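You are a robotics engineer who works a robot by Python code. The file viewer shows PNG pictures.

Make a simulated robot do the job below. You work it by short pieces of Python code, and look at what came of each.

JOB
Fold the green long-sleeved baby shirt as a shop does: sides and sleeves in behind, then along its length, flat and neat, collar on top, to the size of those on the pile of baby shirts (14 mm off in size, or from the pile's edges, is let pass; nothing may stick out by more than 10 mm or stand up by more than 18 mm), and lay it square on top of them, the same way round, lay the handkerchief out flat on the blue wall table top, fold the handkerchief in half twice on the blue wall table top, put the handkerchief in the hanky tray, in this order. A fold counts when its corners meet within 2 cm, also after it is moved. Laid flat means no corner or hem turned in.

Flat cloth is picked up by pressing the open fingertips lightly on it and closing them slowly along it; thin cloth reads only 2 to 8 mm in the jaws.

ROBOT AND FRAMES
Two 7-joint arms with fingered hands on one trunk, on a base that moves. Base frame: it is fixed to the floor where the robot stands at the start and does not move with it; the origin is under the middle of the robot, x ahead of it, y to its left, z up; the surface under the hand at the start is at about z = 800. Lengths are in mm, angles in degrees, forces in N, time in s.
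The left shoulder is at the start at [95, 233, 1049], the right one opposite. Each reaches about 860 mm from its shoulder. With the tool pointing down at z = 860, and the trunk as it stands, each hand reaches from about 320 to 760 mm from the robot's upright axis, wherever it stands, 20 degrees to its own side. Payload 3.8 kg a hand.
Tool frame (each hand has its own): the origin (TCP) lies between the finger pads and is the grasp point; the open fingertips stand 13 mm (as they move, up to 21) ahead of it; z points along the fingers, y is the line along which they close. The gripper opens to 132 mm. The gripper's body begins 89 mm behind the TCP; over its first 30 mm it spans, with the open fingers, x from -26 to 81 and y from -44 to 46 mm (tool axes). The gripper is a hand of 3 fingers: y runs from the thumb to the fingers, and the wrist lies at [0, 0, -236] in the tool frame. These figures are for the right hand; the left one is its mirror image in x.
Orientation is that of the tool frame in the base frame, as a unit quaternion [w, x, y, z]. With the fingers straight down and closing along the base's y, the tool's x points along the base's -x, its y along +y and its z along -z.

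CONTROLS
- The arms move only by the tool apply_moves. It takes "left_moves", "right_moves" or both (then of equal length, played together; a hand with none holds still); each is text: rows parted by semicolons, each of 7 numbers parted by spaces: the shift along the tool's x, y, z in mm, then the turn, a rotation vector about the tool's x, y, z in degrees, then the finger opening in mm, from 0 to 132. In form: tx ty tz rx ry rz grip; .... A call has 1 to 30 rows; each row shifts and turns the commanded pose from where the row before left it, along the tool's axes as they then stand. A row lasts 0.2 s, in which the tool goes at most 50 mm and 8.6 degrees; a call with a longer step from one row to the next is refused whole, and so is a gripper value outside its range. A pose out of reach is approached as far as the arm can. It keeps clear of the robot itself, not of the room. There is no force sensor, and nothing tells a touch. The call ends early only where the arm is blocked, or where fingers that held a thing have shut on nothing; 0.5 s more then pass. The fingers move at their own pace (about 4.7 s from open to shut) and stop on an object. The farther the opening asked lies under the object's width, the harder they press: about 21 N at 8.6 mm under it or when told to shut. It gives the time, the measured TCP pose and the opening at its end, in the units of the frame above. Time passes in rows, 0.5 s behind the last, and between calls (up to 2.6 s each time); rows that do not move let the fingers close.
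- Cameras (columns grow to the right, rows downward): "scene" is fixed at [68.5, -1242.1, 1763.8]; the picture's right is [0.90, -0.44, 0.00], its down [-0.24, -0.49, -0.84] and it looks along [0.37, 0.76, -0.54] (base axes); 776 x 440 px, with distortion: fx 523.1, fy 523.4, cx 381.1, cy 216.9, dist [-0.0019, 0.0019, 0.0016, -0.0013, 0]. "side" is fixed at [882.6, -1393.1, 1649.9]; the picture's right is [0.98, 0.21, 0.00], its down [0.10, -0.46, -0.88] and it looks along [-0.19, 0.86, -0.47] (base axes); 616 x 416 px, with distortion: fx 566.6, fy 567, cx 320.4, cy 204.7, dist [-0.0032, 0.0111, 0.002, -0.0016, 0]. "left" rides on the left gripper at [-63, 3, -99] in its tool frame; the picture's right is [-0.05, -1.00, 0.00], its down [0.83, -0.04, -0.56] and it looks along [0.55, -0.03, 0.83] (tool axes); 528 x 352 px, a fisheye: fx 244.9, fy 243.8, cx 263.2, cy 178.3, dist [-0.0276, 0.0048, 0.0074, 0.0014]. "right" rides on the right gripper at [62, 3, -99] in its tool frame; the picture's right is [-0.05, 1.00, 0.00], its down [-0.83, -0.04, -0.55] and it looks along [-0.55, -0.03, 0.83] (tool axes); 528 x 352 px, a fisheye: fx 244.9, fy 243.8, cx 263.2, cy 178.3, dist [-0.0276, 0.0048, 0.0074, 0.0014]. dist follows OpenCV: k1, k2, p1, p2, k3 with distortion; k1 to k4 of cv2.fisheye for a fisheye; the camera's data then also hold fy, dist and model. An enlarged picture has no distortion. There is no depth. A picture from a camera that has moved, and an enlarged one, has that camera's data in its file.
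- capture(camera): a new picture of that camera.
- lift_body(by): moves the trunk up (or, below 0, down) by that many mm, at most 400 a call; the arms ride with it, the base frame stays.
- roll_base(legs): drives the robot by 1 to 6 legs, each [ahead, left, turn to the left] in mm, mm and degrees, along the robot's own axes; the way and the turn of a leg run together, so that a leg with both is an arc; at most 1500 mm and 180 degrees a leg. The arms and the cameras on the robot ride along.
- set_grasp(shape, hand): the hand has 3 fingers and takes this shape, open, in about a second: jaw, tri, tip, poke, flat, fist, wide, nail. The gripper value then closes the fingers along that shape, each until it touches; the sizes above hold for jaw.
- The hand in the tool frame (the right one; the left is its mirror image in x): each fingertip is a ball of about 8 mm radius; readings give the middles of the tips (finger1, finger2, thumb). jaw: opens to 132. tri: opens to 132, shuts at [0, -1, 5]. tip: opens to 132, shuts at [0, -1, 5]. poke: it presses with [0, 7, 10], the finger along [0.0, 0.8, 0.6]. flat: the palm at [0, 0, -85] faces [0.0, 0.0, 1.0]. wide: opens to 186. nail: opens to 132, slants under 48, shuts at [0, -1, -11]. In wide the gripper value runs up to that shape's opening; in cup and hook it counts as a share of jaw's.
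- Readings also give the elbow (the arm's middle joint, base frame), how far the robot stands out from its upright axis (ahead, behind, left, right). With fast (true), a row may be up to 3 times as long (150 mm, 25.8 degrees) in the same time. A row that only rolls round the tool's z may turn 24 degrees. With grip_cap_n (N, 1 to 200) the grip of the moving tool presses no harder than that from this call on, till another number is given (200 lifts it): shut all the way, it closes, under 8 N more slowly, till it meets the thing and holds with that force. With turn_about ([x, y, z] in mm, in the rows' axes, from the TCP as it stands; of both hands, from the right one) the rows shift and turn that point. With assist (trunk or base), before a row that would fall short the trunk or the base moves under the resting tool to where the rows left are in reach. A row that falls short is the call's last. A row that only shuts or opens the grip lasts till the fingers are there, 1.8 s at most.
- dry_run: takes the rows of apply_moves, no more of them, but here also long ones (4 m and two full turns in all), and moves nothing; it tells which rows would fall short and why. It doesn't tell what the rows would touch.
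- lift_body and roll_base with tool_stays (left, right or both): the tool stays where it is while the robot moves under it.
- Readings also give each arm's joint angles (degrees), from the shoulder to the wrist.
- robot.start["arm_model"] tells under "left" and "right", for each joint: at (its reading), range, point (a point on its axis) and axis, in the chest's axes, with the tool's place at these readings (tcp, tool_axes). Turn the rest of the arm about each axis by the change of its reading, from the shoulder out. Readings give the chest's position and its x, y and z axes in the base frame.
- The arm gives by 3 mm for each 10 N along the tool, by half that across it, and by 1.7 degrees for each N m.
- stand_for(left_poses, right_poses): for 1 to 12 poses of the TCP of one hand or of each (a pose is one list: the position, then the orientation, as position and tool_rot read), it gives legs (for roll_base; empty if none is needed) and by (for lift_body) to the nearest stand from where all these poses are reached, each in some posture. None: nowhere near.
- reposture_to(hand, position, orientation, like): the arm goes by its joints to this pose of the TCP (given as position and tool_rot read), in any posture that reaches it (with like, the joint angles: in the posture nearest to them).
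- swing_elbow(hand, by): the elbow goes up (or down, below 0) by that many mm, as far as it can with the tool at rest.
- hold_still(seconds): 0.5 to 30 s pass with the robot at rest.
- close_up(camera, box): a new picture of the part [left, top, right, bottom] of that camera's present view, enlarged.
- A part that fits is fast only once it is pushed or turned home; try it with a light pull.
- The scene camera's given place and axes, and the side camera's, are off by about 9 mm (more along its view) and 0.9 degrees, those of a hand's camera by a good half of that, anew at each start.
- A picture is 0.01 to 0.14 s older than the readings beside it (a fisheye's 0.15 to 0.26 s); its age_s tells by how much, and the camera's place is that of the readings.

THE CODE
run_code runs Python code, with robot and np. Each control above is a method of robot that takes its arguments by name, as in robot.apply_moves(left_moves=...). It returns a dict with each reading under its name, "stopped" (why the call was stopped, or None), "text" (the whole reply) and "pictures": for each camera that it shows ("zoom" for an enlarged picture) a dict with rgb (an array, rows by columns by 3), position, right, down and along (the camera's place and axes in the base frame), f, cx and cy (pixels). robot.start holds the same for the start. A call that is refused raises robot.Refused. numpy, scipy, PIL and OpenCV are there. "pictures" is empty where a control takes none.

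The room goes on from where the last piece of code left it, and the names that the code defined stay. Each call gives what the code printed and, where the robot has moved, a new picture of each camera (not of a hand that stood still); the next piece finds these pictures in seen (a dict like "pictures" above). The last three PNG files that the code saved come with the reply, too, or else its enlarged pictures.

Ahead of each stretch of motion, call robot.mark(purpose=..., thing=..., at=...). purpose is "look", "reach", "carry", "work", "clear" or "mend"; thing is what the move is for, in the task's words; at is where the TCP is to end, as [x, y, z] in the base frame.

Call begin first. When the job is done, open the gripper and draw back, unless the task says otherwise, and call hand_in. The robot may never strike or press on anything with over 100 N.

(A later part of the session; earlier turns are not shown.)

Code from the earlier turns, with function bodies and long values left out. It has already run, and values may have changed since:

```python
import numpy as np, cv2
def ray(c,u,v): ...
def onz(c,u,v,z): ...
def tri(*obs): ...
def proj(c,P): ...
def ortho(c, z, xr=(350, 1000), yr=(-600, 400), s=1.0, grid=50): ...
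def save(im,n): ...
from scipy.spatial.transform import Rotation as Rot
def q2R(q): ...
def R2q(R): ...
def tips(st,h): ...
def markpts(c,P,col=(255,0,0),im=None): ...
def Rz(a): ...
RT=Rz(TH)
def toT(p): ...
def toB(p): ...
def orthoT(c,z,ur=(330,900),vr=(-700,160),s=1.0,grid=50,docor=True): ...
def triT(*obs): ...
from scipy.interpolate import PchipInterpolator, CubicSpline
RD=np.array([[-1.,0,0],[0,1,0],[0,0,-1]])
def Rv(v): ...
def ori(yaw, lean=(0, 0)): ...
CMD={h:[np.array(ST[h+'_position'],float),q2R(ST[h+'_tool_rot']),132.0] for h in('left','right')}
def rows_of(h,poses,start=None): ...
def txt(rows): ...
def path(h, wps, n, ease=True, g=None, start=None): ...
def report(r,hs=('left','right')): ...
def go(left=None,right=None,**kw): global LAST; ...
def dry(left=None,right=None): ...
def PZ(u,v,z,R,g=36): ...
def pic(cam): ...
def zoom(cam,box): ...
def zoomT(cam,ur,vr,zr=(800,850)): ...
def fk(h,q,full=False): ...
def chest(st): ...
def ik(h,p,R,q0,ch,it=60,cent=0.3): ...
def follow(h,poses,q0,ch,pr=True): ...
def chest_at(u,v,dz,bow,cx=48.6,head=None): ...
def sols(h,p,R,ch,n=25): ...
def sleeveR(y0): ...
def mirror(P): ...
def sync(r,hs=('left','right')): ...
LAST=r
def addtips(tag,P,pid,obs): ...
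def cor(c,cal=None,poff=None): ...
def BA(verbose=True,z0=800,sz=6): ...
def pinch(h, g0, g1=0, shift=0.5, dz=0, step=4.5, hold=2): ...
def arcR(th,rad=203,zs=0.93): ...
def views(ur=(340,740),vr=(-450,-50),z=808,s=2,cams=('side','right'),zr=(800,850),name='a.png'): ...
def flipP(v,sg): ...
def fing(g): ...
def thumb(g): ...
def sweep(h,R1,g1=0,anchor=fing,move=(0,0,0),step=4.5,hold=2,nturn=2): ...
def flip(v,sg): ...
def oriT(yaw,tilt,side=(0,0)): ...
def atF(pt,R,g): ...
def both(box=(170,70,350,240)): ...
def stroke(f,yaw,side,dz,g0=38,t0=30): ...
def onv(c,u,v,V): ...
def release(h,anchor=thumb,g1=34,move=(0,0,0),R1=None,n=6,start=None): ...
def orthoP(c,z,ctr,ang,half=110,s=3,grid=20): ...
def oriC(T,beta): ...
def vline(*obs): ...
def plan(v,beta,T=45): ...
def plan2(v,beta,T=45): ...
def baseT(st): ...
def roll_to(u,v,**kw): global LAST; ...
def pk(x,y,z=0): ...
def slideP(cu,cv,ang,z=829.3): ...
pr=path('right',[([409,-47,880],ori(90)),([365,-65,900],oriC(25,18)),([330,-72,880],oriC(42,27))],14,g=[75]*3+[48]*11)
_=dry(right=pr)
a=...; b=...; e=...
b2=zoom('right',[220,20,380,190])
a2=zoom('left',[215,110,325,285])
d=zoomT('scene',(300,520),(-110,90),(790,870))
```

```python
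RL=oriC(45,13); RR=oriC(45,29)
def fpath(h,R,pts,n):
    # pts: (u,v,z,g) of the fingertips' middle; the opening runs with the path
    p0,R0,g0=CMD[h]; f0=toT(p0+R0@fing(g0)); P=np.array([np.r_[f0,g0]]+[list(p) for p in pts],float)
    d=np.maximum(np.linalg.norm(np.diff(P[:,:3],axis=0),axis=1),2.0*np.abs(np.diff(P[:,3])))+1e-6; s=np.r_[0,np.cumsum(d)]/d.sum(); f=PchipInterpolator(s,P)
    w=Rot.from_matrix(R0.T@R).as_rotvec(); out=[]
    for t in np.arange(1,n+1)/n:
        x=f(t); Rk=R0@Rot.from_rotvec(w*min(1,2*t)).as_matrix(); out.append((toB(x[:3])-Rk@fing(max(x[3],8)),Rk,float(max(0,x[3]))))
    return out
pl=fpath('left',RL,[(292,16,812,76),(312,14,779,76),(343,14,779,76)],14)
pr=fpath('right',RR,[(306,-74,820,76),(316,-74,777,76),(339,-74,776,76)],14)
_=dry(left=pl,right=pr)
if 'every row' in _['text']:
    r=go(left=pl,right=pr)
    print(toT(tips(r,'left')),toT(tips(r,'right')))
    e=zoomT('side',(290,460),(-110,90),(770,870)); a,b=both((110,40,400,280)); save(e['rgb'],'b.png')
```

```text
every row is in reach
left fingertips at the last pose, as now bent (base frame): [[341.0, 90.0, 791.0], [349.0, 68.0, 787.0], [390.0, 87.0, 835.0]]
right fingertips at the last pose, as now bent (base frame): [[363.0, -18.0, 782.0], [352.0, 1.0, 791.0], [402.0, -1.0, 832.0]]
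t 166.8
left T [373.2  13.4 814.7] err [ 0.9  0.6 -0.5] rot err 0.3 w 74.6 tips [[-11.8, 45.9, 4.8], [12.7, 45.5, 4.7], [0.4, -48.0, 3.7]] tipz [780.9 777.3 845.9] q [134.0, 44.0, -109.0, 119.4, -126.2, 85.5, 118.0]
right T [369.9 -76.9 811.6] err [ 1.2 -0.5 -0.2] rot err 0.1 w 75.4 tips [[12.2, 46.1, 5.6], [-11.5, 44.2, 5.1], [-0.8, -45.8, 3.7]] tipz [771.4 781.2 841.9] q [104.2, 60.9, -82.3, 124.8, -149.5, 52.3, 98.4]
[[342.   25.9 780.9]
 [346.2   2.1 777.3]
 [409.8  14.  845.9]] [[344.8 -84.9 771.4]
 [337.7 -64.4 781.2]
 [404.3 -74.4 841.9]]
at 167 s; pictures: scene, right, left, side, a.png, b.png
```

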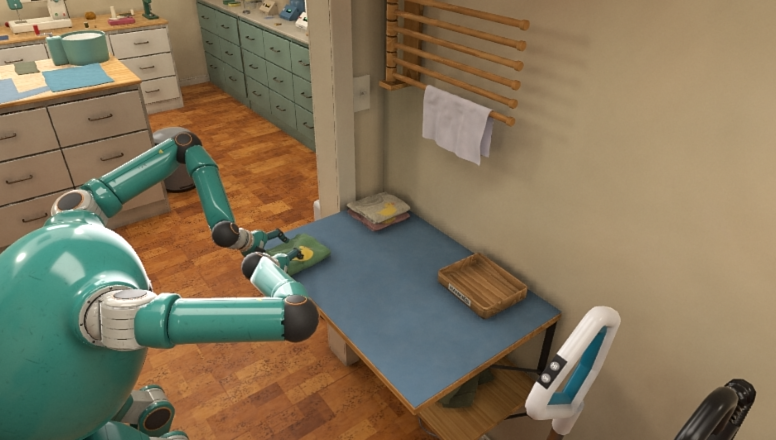

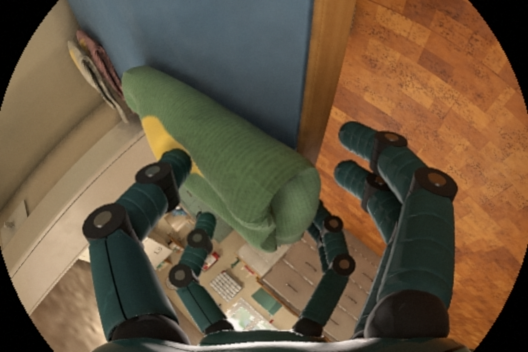

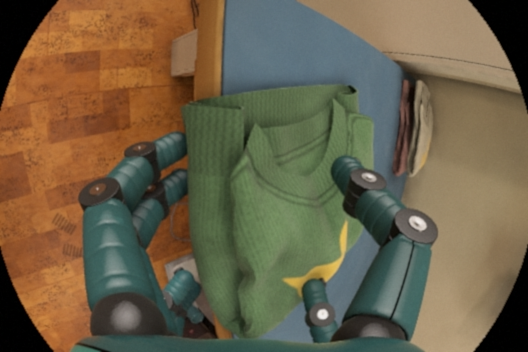

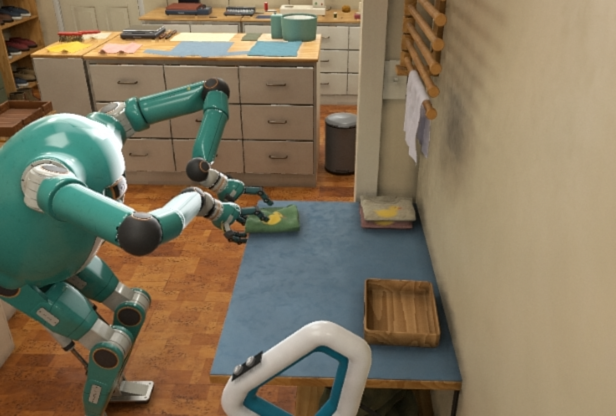

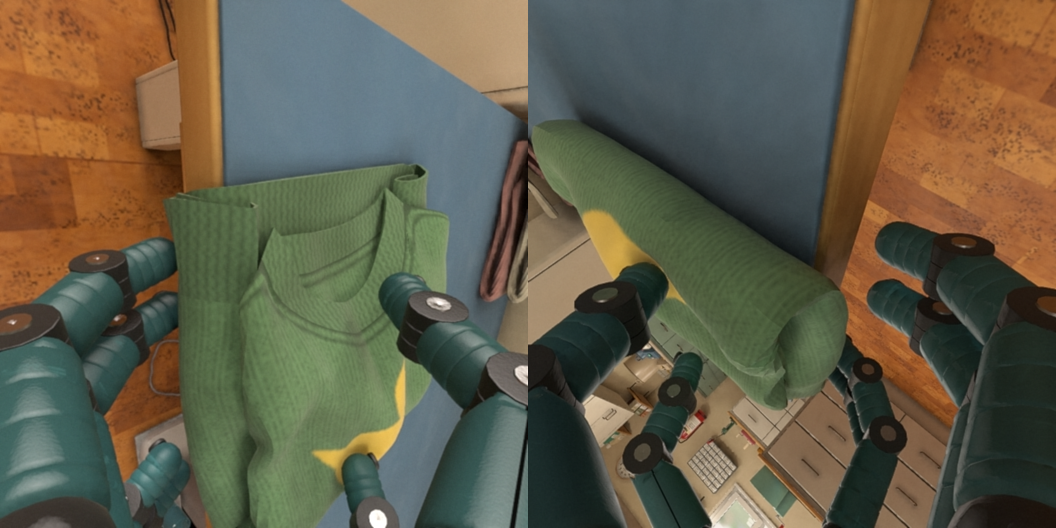

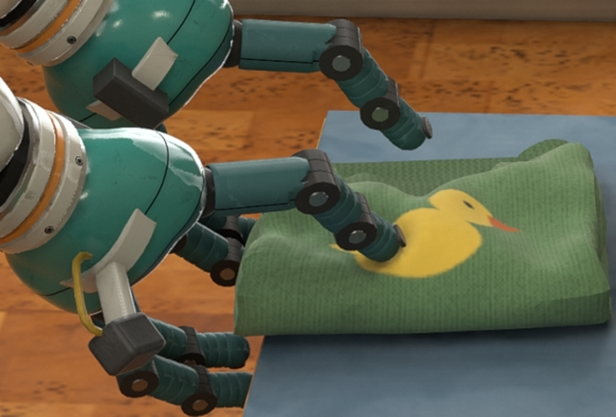

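```python
pl=fpath('left',RL,[(343,14,790,72),(344,14,812,50),(351,14,814,42)],9)
pr=fpath('right',RR,[(339,-73,790,74),(341,-73,816,52),(353,-73,818,44)],9)
r=go(left=pl,right=pr,grip_cap_n=9)
print(toT(tips(r,'left')),toT(tips(r,'right')))
e=zoomT('side',(290,460),(-110,90),(770,870)); a,b=both((130,60,380,280)); save(e['rgb'],'b.png')
```

```text
t 169.3
left T [368.6  12.9 838.2] err [ 0.3 -0.   0. ] rot err 0.3 w 43.2 tips [[-11.8, 29.8, 5.2], [11.3, 28.7, 5.5], [0.3, -29.4, 4.5]] tipz [815.5 812.4 855.7] q [136.0, 45.5, -107.2, 121.0, -123.7, 86.6, 116.6]
right T [371.5 -75.7 842.5] err [ 0.2 -0.3 -0. ] rot err 0.1 w 42.0 tips [[12.5, 30.2, 5.5], [-11.6, 28.8, 5.7], [-0.2, -28.1, 3.5]] tipz [813.5 822.6 860.2] q [108.0, 62.1, -81.3, 125.5, -144.0, 52.9, 96.9]
[[349.1  25.5 815.5]
 [353.8   3.1 812.4]
 [392.6  13.6 855.7]] [[357.8 -84.  813.5]
 [350.6 -62.8 822.6]
 [393.5 -73.8 860.2]]
at 169 s; pictures: scene, right, left, side, a.png, b.png
```

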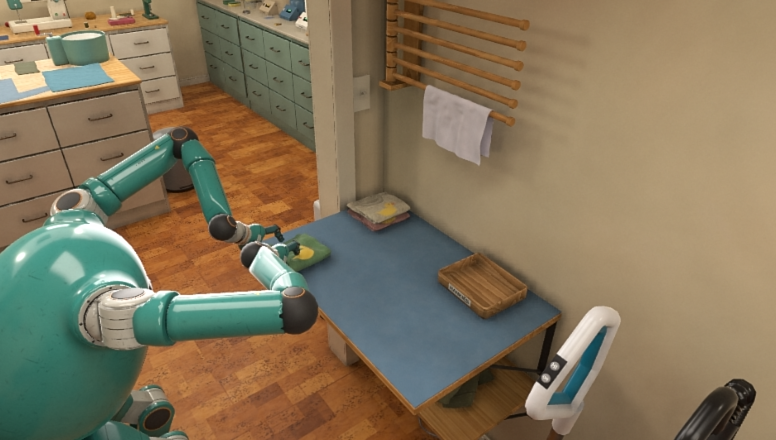

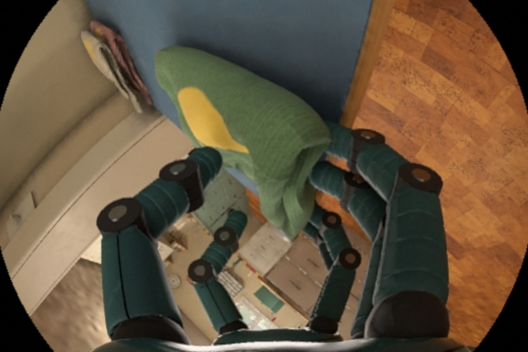

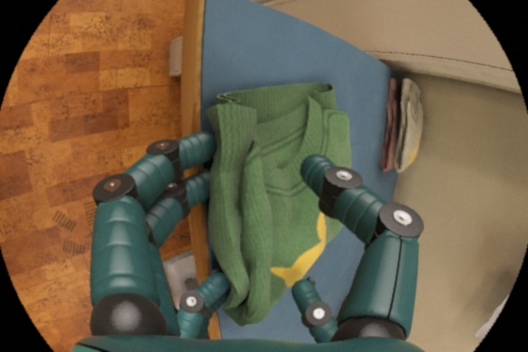

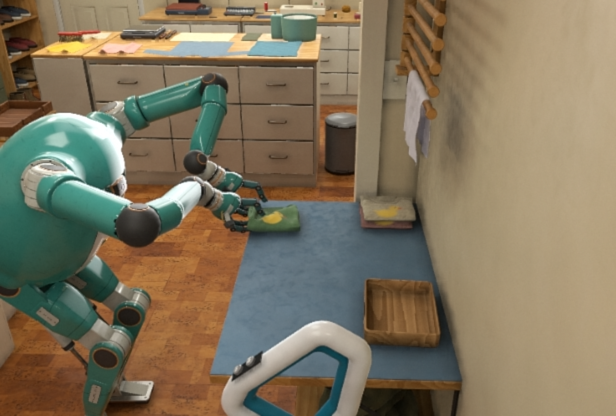

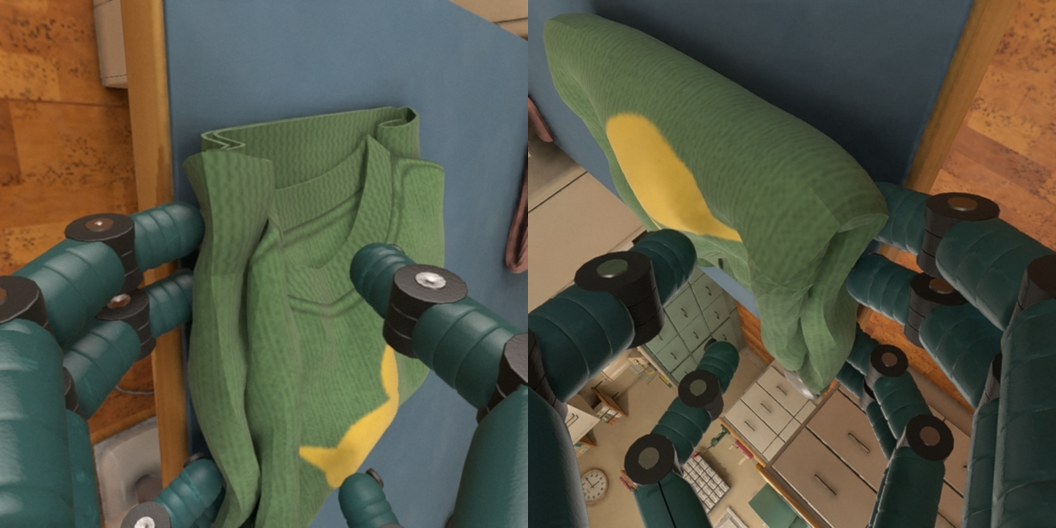

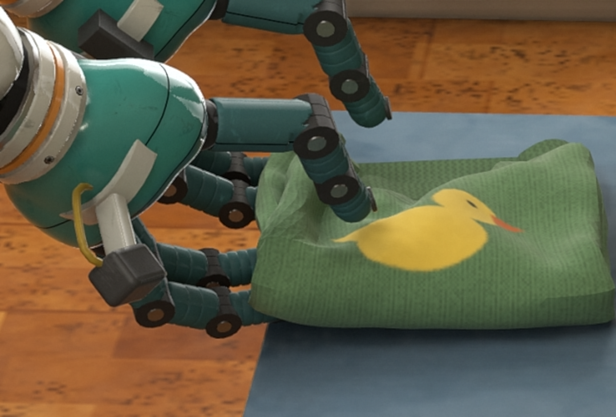

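```python
pl=sweep('left',oriC(50,13),move=(-2,0,0),nturn=4,hold=3); pr=sweep('right',oriC(50,29),move=(-2,0,1),nturn=4,hold=3)
r=go(left=pl,right=pr,grip_cap_n=10)
print(toT(tips(r,'left')),toT(tips(r,'right')))
e=zoomT('side',(290,520),(-110,90),(770,870)); a,b=both((150,70,380,280)); save(e['rgb'],'b.png')
```

```text
t 173.1
left T [353.3  12.6 824.5] err [ 1.4 -0.3 -0.5] rot err 0.5 w 6.7 tips [[-12.0, 10.8, 4.1], [12.1, 9.5, 5.0], [0.1, -10.3, 2.8]] tipz [815.4 812.4 830.6] q [134.7, 42.5, -109.9, 125.1, -130.0, 91.2, 125.5]
right T [355.1 -75.8 828.8] err [ 0.8 -0.4 -0.9] rot err 0.2 w 11.0 tips [[12.2, 11.0, 3.4], [-11.4, 9.4, 3.1], [0.3, -10.7, 1.2]] tipz [814.6 823.4 836.2] q [103.6, 61.2, -82.2, 130.2, -157.1, 57.5, 101.9]
[[347.2  25.1 815.4]
 [352.9   1.9 812.4]
 [362.   13.2 830.6]] [[354.9 -84.8 814.6]
 [346.9 -64.3 823.4]
 [362.9 -75.5 836.2]]
at 173 s; pictures: scene, right, left, side, a.png, b.png
```

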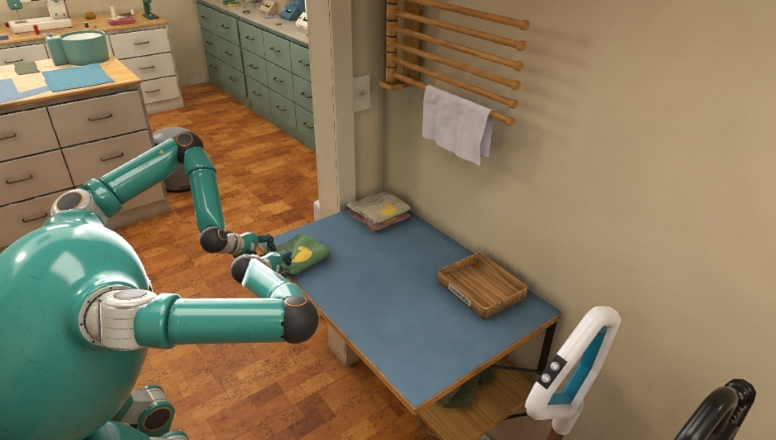

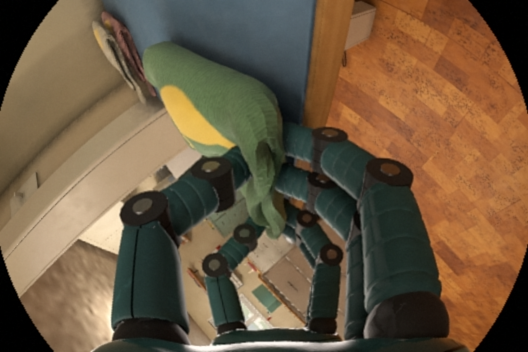

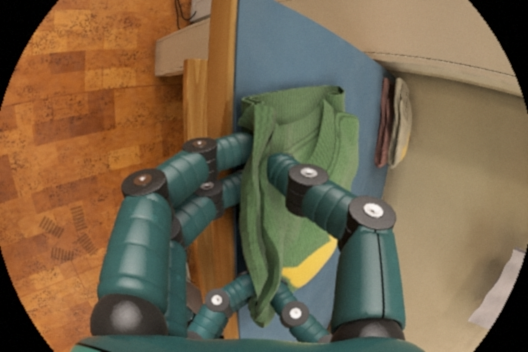

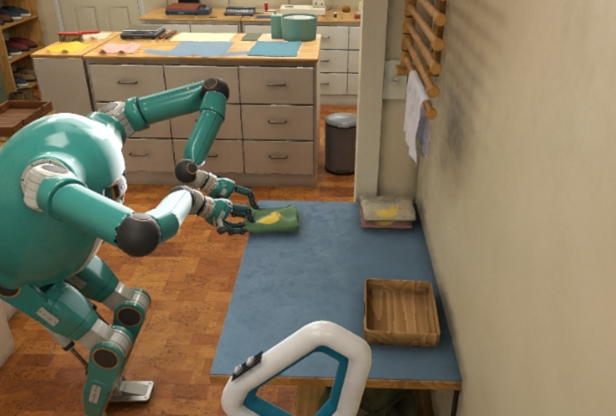

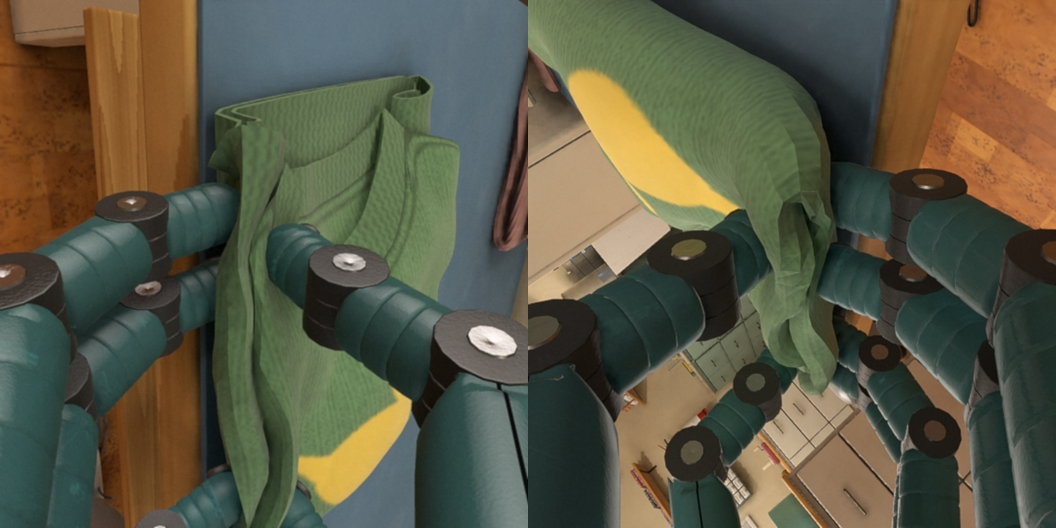

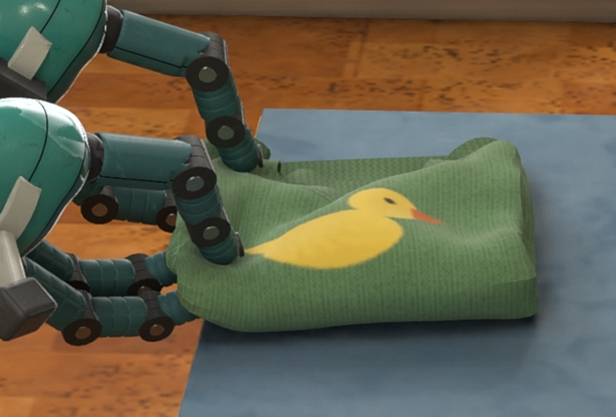

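```python
def pair(u,v,z,T,ang=0):
    d=Rz(np.radians(ang))@np.array([2.4,-88.3,4.6])/2; c=np.array([u,v,z]); Y=Rz(np.radians(ang))
    return (c-d,Y@oriC(T,13)),(c+d,Y@oriC(T,29))
def ppath(wps,n):
    P=[pair(*w) for w in wps]; return dict(left=path('left',[p[0] for p in P],n),right=path('right',[p[1] for p in P],n))
robot.mark(purpose='carry',thing='green baby shirt',at=[float(x) for x in toB([722,10,870])])
m=ppath([(357,-31,865,50),(378,-29,905,52),(410,-26,935,55)],12)
_=dry(**m)
if 'every row' in _['text']:
    r=go(**m)
    e=zoomT('side',(330,540),(-110,90),(800,950)); a,b=both((130,30,400,280)); save(e['rgb'],'b.png'); d=zoomT('scene',(330,540),(-110,90),(800,950)); save(d['rgb'],'c.png')
```

```text
every row is in reach
left fingertips at the last pose, as now bent (base frame): [[392.0, 104.0, 923.0], [403.0, 83.0, 920.0], [408.0, 95.0, 939.0]]
right fingertips at the last pose, as now bent (base frame): [[420.0, -2.0, 922.0], [408.0, 17.0, 930.0], [425.0, 9.0, 945.0]]
t 176.1
left T [409.7  17.4 932. ] err [ 0.9 -0.8 -0.7] rot err 0.2 w 7.0 tips [[-11.6, 9.9, 4.2], [12.1, 9.5, 5.0], [0.1, -10.3, 2.8]] tipz [923.  919.9 938.8] q [144.0, 49.9, -105.6, 119.4, -125.2, 88.0, 111.9]
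right T [411.1 -70.2 936.8] err [-0.1 -0.  -0.5] rot err 0.3 w 11.3 tips [[12.2, 11.0, 3.4], [-11.4, 9.4, 3.1], [0.3, -10.7, 1.2]] tipz [922.7 930.7 944.8] q [117.3, 63.7, -79.0, 122.7, -140.6, 53.2, 92.4]
at 177 s; pictures: scene, right, left, side, a.png, b.png, c.png
```

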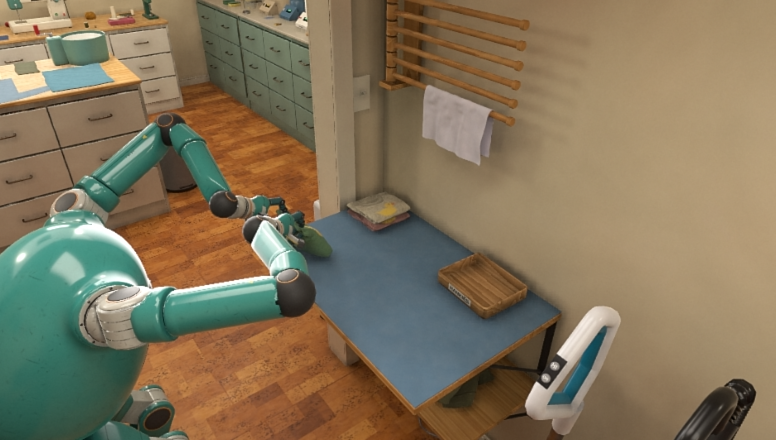

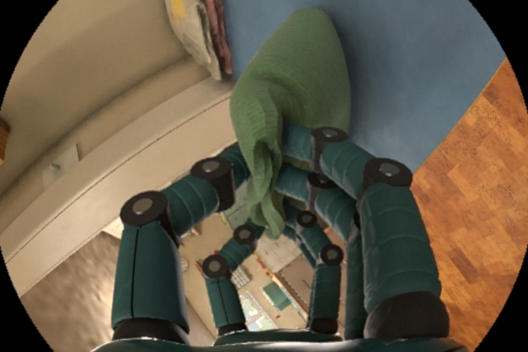

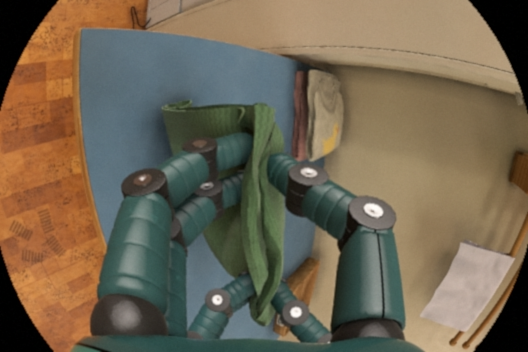

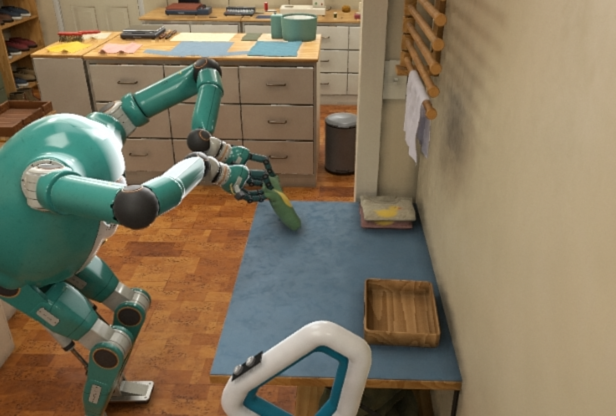

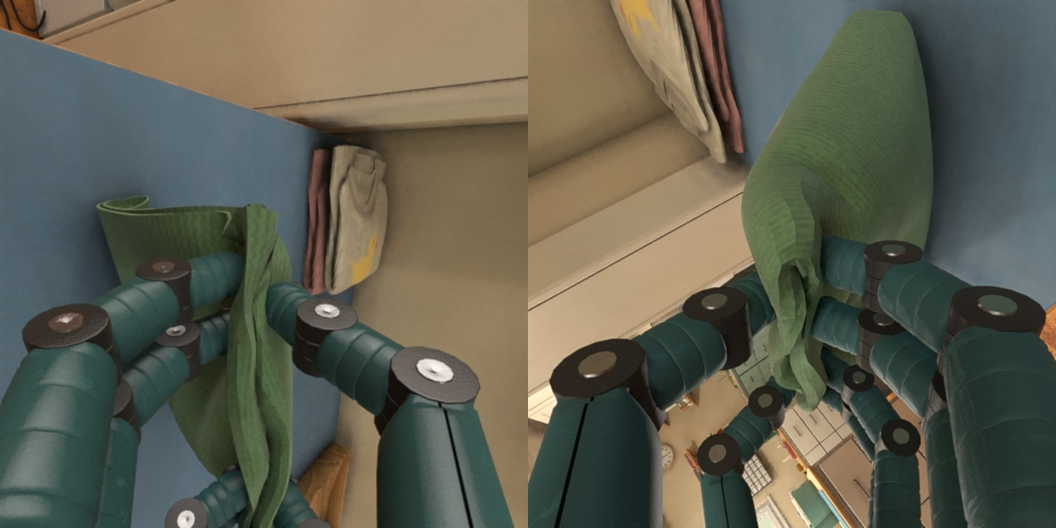

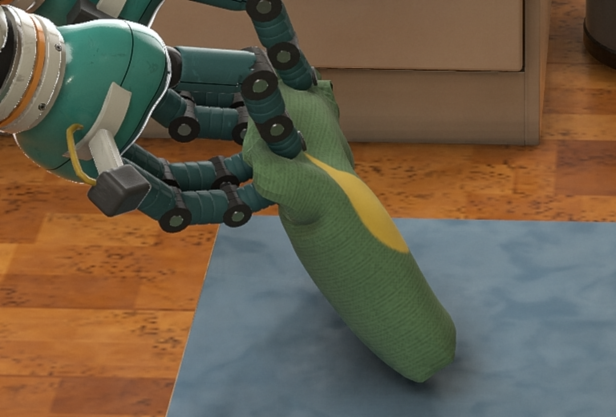

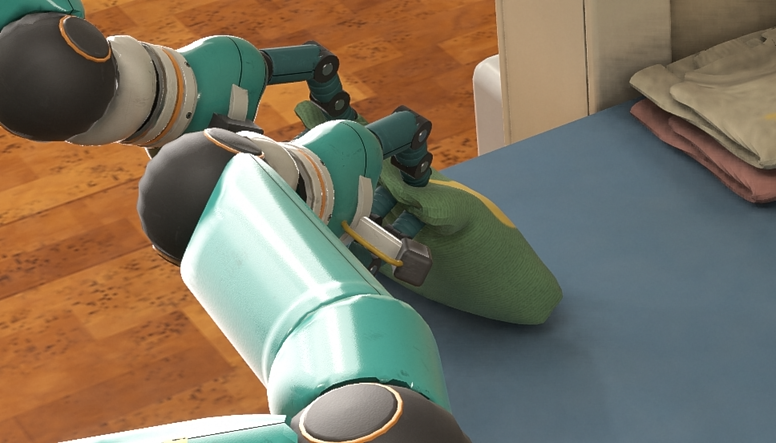

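```python
m=ppath([(425,-20,975,50),(445,-12,1012,42)],9)
_=dry(**m)
if 'every row' in _['text']:
    r=go(**m)
    r=roll_to(-10,-67)
    e=zoomT('side',(560,760),(-110,90),(830,1030)); a,b=both((100,20,400,280)); save(e['rgb'],'b.png'); d=zoomT('scene',(560,760),(-110,90),(830,1030)); save(d['rgb'],'c.png')
```

```text
every row is in reach
left fingertips at the last pose, as now bent (base frame): [[423.0, 124.0, 1002.0], [432.0, 102.0, 997.0], [441.0, 116.0, 1014.0]]
right fingertips at the last pose, as now bent (base frame): [[449.0, 18.0, 999.0], [438.0, 37.0, 1009.0], [458.0, 30.0, 1020.0]]
t 179.3
left T [ 445.    31.1 1008.8] err [ 1.2 -1.1 -0.9] rot err 0.2 w 7.0 tips [[-12.5, 10.9, 4.2], [12.1, 9.5, 5.0], [0.1, -10.3, 2.8]] tipz [1000.5  996.8 1013.7] q [149.1, 54.0, -99.3, 101.7, -104.0, 83.6, 84.0]
right T [ 446.8  -56.6 1013.5] err [ 0.6 -0.5 -0.8] rot err 0.3 w 11.3 tips [[12.2, 11.0, 3.4], [-11.4, 9.4, 3.1], [0.3, -10.7, 1.2]] tipz [ 999.5 1009.3 1019.8] q [129.7, 59.9, -77.1, 102.7, -103.1, 53.0, 70.1]
stopped None base (array([-12.3, -75.4]), 10.1)
left T [ 617.    29.6 1008.7] err [0. 0. 0.] rot err 0.0 w 7.0 tips [[-12.5, 10.9, 4.2], [12.1, 9.5, 5.0], [0.1, -10.3, 2.8]] tipz [1000.5  996.7 1013.5] q [149.2, 54.0, -99.3, 101.5, -103.9, 83.8, 83.6]
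right T [ 618.3  -58.6 1013. ] err [0. 0. 0.] rot err 0.0 w 11.3 tips [[11.6, 11.9, 4.2], [-11.4, 9.4, 3.1], [0.3, -10.7, 1.2]] tipz [ 998.1 1008.8 1019.3] q [129.7, 59.9, -77.1, 102.8, -103.2, 52.9, 70.2]
at 182 s; pictures: scene, right, left, side, a.png, b.png, c.png
```

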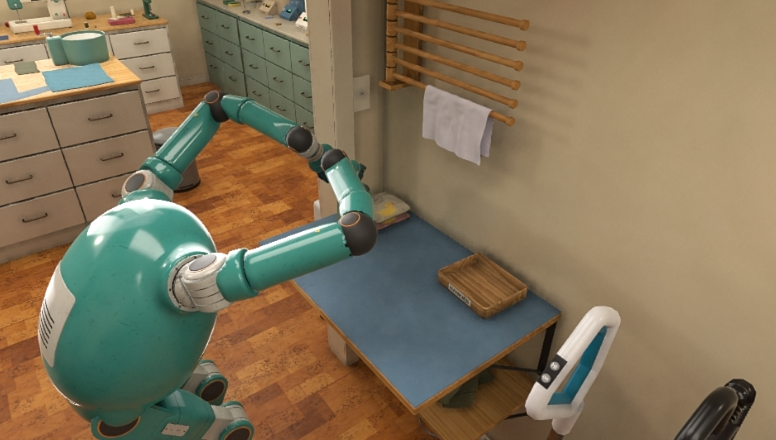

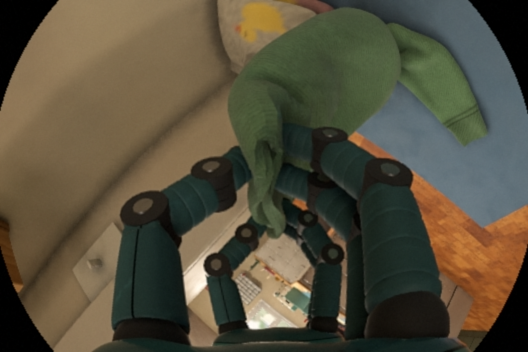

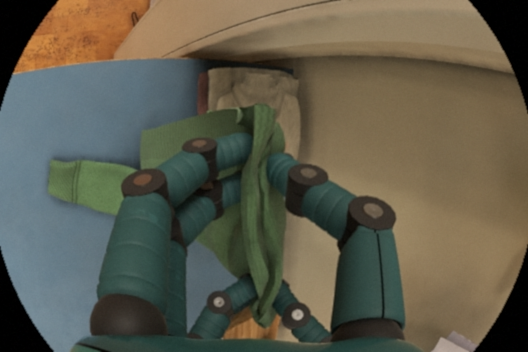

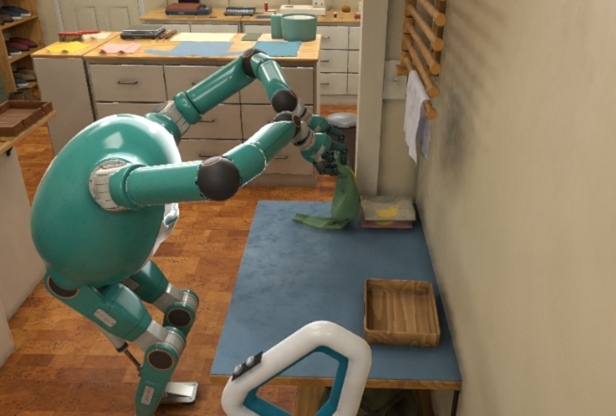

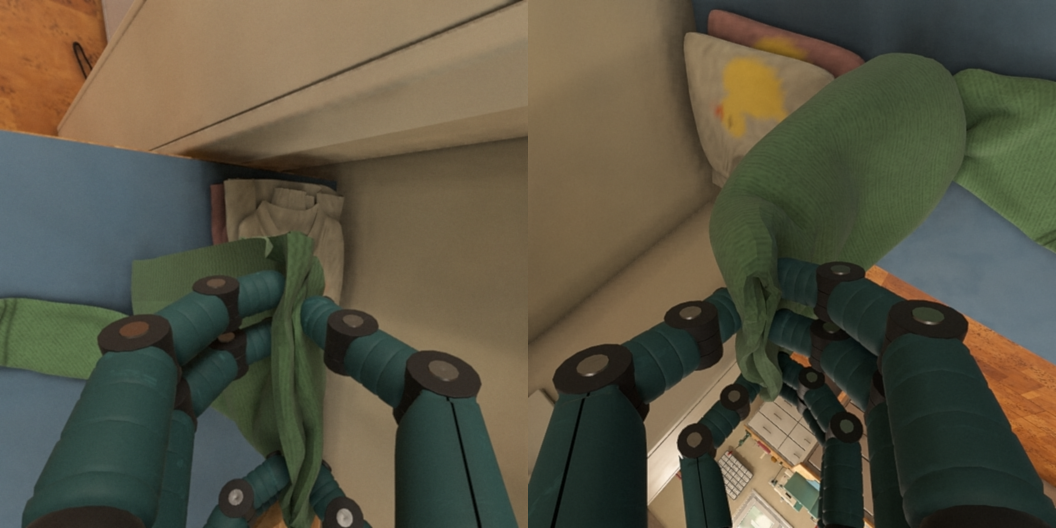

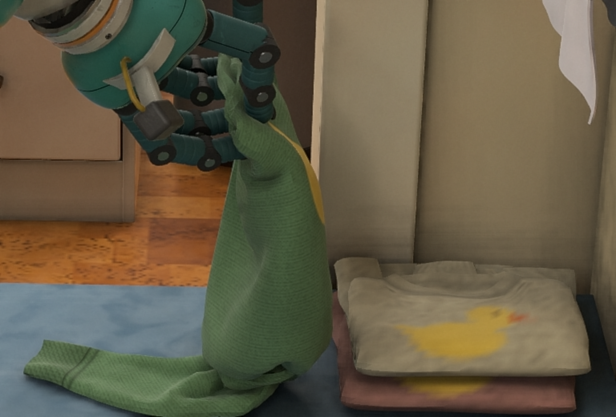

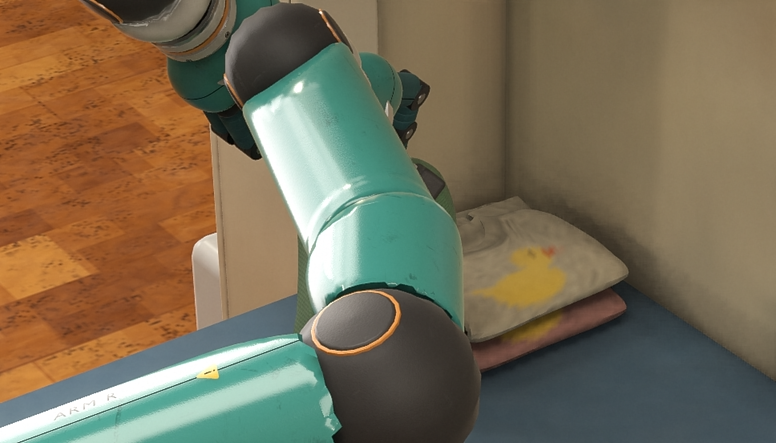

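```python
def oriL(T,beta,yaw=180): return RT@Rv([-T,0,0])@Rv([0,-beta,0])@Rz(np.radians(yaw))@RD
print(toT(-oriL(40,25)[:,2]*236))
def LP(u0,u1,beta,yaw):
    pick=[PZ(u0,170,850,oriL(40,beta,yaw)),PZ(u0,125,815,oriL(45,beta,yaw)),PZ(u0,90,900,oriL(25,beta,yaw)),PZ(u0,20,985,oriL(0,beta,yaw))]
    lay=[PZ(u1-150,-35,995,oriL(0,beta,yaw)),PZ(u1,-35,990,oriL(0,beta,yaw)),PZ(u1,30,935,oriL(0,beta,yaw)),PZ(u1,68,868,oriL(0,beta,yaw))]
    return pick,lay
qR=[120,56,-86,74,-79,85,-53]; qL=[130,60,-85,90,-75,80,120]
for b1,b2 in[((0,120,10.6),(110,0,10.6)),((-20,200,10.6),(110,50,25)),((30,50,10.6),(110,50,10.6))]:
    print('== stands',b1,b2)
    c1=chest_at(b1[0],b1[1],0,30,head=b1[2]); c2=chest_at(b2[0],b2[1],0,30,head=b2[2])
    for h,u0,u1,beta,q in(('right',600,830,25,qR),('left',484,714,33,qL)):
        pick,lay=LP(u0,u1,beta,180); print(h); w,q=follow(h,pick,q,c1); follow(h,lay,q,c2)
```

```text
[-99.7 137.5 163.8]
== stands (0, 120, 10.6) (110, 0, 10.6)
right
[600. 170. 850.] [137.0, 3.0, -108.0, 51.0, -94.0, 97.0, -27.0] err 0.0 margin 18 elbow [ 369.7   51.7 1097.3]
[600. 125. 815.] [135.0, 7.0, -113.0, 59.0, -96.0, 97.0, -23.0] err 0.0 margin 18 elbow [ 383.2   29.6 1088.2]
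[600.  90. 900.] [141.0, 32.0, -101.0, 83.0, -95.0, 91.0, -17.0] err 0.0 margin 24 elbow [ 396.2  -90.6 1165.9]
[600.  20. 985.] [137.0, 60.0, -83.0, 98.0, -91.0, 84.0, -21.0] err 0.0 margin 31 elbow [ 363.4 -244.7 1172.9]
[680. -35. 995.] [140.0, 51.0, -81.0, 98.0, -90.0, 87.0, -13.0] err 0.0 margin 28 elbow [ 487.1 -318.1 1183.2]
[830. -35. 990.] [136.0, 35.0, -83.0, 53.0, -92.0, 82.0, -42.0] err 0.0 margin 33 elbow [ 512.5 -233.  1150.4]
[830.  30. 935.] [133.0, 24.0, -84.0, 45.0, -94.0, 78.0, -39.0] err 0.0 margin 37 elbow [ 515.8 -176.6 1120.2]
[830.  68. 868.] [129.0, 16.0, -86.0, 38.0, -96.0, 73.0, -38.0] err 0.0 margin 36 elbow [ 513.  -137.6 1081.2]
left
[484. 170. 850.] [54.0, 25.0, -10.0, 138.0, -142.0, 98.0, 157.0] err 0.0 margin 6 elbow [252.4 444.1 762.3]
[484. 125. 815.] [47.0, 13.0, -13.0, 134.0, -152.0, 91.0, 149.0] err 0.0 margin 10 elbow [205.7 388.3 727.3]
[484.  90. 900.] [82.0, 21.0, -29.0, 128.0, -145.0, 115.0, 172.0] err 0.0 margin 0 elbow [363.7 372.9 856.6]
[484.  20. 985.] [121.0, 18.0, -50.0, 100.0, -123.0, 115.0, 172.0] err 60.5 margin 0 elbow [ 411.8  283.9 1055.2]
[564. -35. 995.] [122.0, 30.0, -50.0, 116.0, -111.0, 115.0, 172.0] err 103.8 margin 0 elbow [ 527.8  224.5 1078. ]
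[714. -35. 990.] [126.0, 35.0, -62.0, 88.0, -114.0, 99.0, 166.0] err 0.0 margin 6 elbow [ 523.7  245.8 1105.7]
[714.  30. 935.] [115.0, 44.0, -59.0, 101.0, -119.0, 98.0, 166.0] err 0.0 margin 6 elbow [ 520.   311.4 1055.7]
[714.  68. 868.] [100.0, 46.0, -52.0, 107.0, -129.0, 98.0, 162.0] err 0.0 margin 10 elbow [505.2 344.2 983.9]
== stands (-20, 200, 10.6) (110, 50, 25)
right
[600. 170. 850.] [137.0, 18.0, -109.0, 69.0, -98.0, 95.0, -23.0] err 0.0 margin 20 elbow [ 377.7   56.8 1121.3]
[600. 125. 815.] [134.0, 21.0, -113.0, 74.0, -101.0, 94.0, -21.0] err 0.0 margin 21 elbow [ 386.    37.6 1105.6]
[600.  90. 900.] [138.0, 44.0, -100.0, 91.0, -99.0, 89.0, -21.0] err 0.0 margin 26 elbow [ 374.2  -82.  1162.6]
[600.  20. 985.] [134.0, 70.0, -83.0, 97.0, -90.0, 82.0, -32.0] err 0.0 margin 33 elbow [ 318.2 -214.4 1161.5]
[680. -35. 995.] [137.0, 81.0, -80.0, 117.0, -89.0, 91.0, -10.0] err 0.0 margin 24 elbow [ 507.8 -322.3 1168.5]
[830. -35. 990.] [132.0, 69.0, -83.0, 81.0, -93.0, 84.0, -34.0] err 0.0 margin 31 elbow [ 545.3 -264.3 1152.3]
[830.  30. 935.] [129.0, 60.0, -85.0, 80.0, -97.0, 80.0, -26.0] err 0.0 margin 35 elbow [ 565.3 -219.  1133.2]
[830.  68. 868.] [124.0, 53.0, -88.0, 78.0, -101.0, 75.0, -21.0] err 0.0 margin 40 elbow [ 577.3 -188.2 1103.2]
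left
[484. 170. 850.] [62.0, 15.0, -19.0, 129.0, -153.0, 98.0, 158.0] err 0.0 margin 11 elbow [258.7 455.7 767.1]
[484. 125. 815.] [55.0, 7.0, -22.0, 123.0, -161.0, 87.0, 154.0] err 0.0 margin 3 elbow [217.8 423.  741.5]
[484.  90. 900.] [88.0, 12.0, -34.0, 114.0, -153.0, 110.0, 171.0] err 0.0 margin 1 elbow [348.4 387.6 870.6]
[484.  20. 985.] [125.0, 6.0, -50.0, 79.0, -131.0, 115.0, 172.0] err 5.8 margin 0 elbow [ 367.2  293.5 1062.6]
[564. -35. 995.] [126.0, 5.0, -49.0, 94.0, -124.0, 115.0, 172.0] err 21.6 margin 0 elbow [ 461.2  234.4 1066. ]
[714. -35. 990.] [135.0, 6.0, -62.0, 58.0, -117.0, 91.0, 154.0] err 0.0 margin 18 elbow [ 452.3  221.9 1112.1]
[714.  30. 935.] [124.0, 17.0, -63.0, 76.0, -121.0, 91.0, 158.0] err 0.0 margin 14 elbow [ 467.6  297.3 1068.8]
[714.  68. 868.] [113.0, 21.0, -61.0, 84.0, -130.0, 90.0, 158.0] err 0.0 margin 14 elbow [ 464.6  335.3 1007.5]
== stands (30, 50, 10.6) (110, 50, 10.6)
right
[600. 170. 850.] [135.0, -14.0, -104.0, 25.0, -98.0, 102.0, -36.0] err 0.0 margin 9 elbow [ 345.4   54.5 1051.5]
[600. 125. 815.] [134.0, -6.0, -111.0, 43.0, -95.0, 101.0, -27.0] err 0.0 margin 14 elbow [ 377.1   20.3 1059.6]
[600.  90. 900.] [144.0, 21.0, -100.0, 76.0, -91.0, 93.0, -14.0] err 0.0 margin 22 elbow [ 415.4  -97.5 1164.7]
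[600.  20. 985.] [140.0, 51.0, -83.0, 98.0, -90.0, 85.0, -12.0] err 0.0 margin 30 elbow [ 408.2 -264.2 1183.3]
[680. -35. 995.] [138.0, 60.0, -81.0, 103.0, -90.0, 87.0, -16.0] err 0.0 margin 28 elbow [ 472.1 -312.2 1178.3]
[830. -35. 990.] [135.0, 43.0, -83.0, 60.0, -92.0, 81.0, -43.0] err 0.0 margin 34 elbow [ 508.8 -229.  1150.8]
[830.  30. 935.] [132.0, 34.0, -84.0, 56.0, -95.0, 78.0, -38.0] err 0.0 margin 37 elbow [ 519.9 -181.3 1124.6]
[830.  68. 868.] [127.0, 27.0, -86.0, 52.0, -98.0, 73.0, -34.0] err 0.0 margin 42 elbow [ 524.7 -149.3 1089.2]
left
[484. 170. 850.] [45.0, 40.0, -0.0, 144.0, -127.0, 90.0, 159.0] err 5.9 margin 0 elbow [238.5 466.8 784.7]
[484. 125. 815.] [39.0, 19.0, -3.0, 142.0, -141.0, 92.0, 146.0] err 0.0 margin 2 elbow [198.1 370.4 723.5]
[484.  90. 900.] [76.0, 31.0, -22.0, 141.0, -135.0, 115.0, 172.0] err 20.0 margin 0 elbow [379.1 365.7 851.5]
[484.  20. 985.] [120.0, 30.0, -50.0, 118.0, -112.0, 115.0, 172.0] err 105.9 margin 0 elbow [ 448.8  278.2 1066.4]
[564. -35. 995.] [123.0, 20.0, -50.0, 107.0, -117.0, 115.0, 172.0] err 99.7 margin 0 elbow [ 522.7  222.5 1070.8]
[714. -35. 990.] [128.0, 26.0, -62.0, 79.0, -117.0, 100.0, 166.0] err 0.0 margin 6 elbow [ 522.   244.9 1103.9]
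[714.  30. 935.] [117.0, 36.0, -59.0, 94.0, -122.0, 100.0, 167.0] err 0.0 margin 5 elbow [ 528.2  312.4 1053. ]
[714.  68. 868.] [103.0, 38.0, -54.0, 101.0, -132.0, 100.0, 164.0] err 0.0 margin 8 elbow [518.  346.9 981.8]
at 182 s; pictures: none, as the robot has not moved
```

```python
a=zoomT('side',(380,880),(-300,130),(790,1080)); b=zoomT('scene',(380,880),(-300,130),(790,1080))
save(a['rgb'],'a.png'); save(b['rgb'],'b.png')
l=pic('left'); r=pic('right')
save(np.hstack([l['rgb'],r['rgb']]),'c.png')
print(LAST['text'])
```

```text
time: 181.1
left_position: [601.0, 142.7, 1008.7]
left_tool_rot: [-0.342, 0.739, -0.563, 0.144]
left_gripper_width: 7.0
left_shape: jaw
left_fingertips: [[-12.5, 10.9, 4.2], [12.1, 9.5, 5.0], [0.1, -10.3, 2.8]]
left_joint angles: [149.2, 54.0, -99.3, 101.5, -103.9, 83.8, 83.6]
left_elbow: [295.9, 310.0, 1218.1]
right_position: [618.5, 56.2, 1013.0]
right_tool_rot: [-0.417, 0.753, -0.508, 0.042]
right_gripper_width: 11.3
right_shape: jaw
right_fingertips: [[11.6, 11.9, 4.2], [-11.4, 9.4, 3.1], [0.3, -10.7, 1.2]]
right_joint angles: [129.7, 59.9, -77.1, 102.8, -103.2, 52.9, 70.2]
right_elbow: [436.8, -371.9, 1140.0]
trunk travel left (down, up): [-338.0, 144.0]
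robot x, y, heading: [1.8, -76.4, 10.1]
stands out: [660.0, 280.0, 390.0, 440.0]
chest position: [52.0, -64.1, 1037.0]
chest axes: [[0.8517, 0.1541, -0.5009], [-0.178, 0.984, 0.0], [0.4929, 0.0892, 0.8655]]
at 183 s; pictures: a.png, b.png, c.png
```

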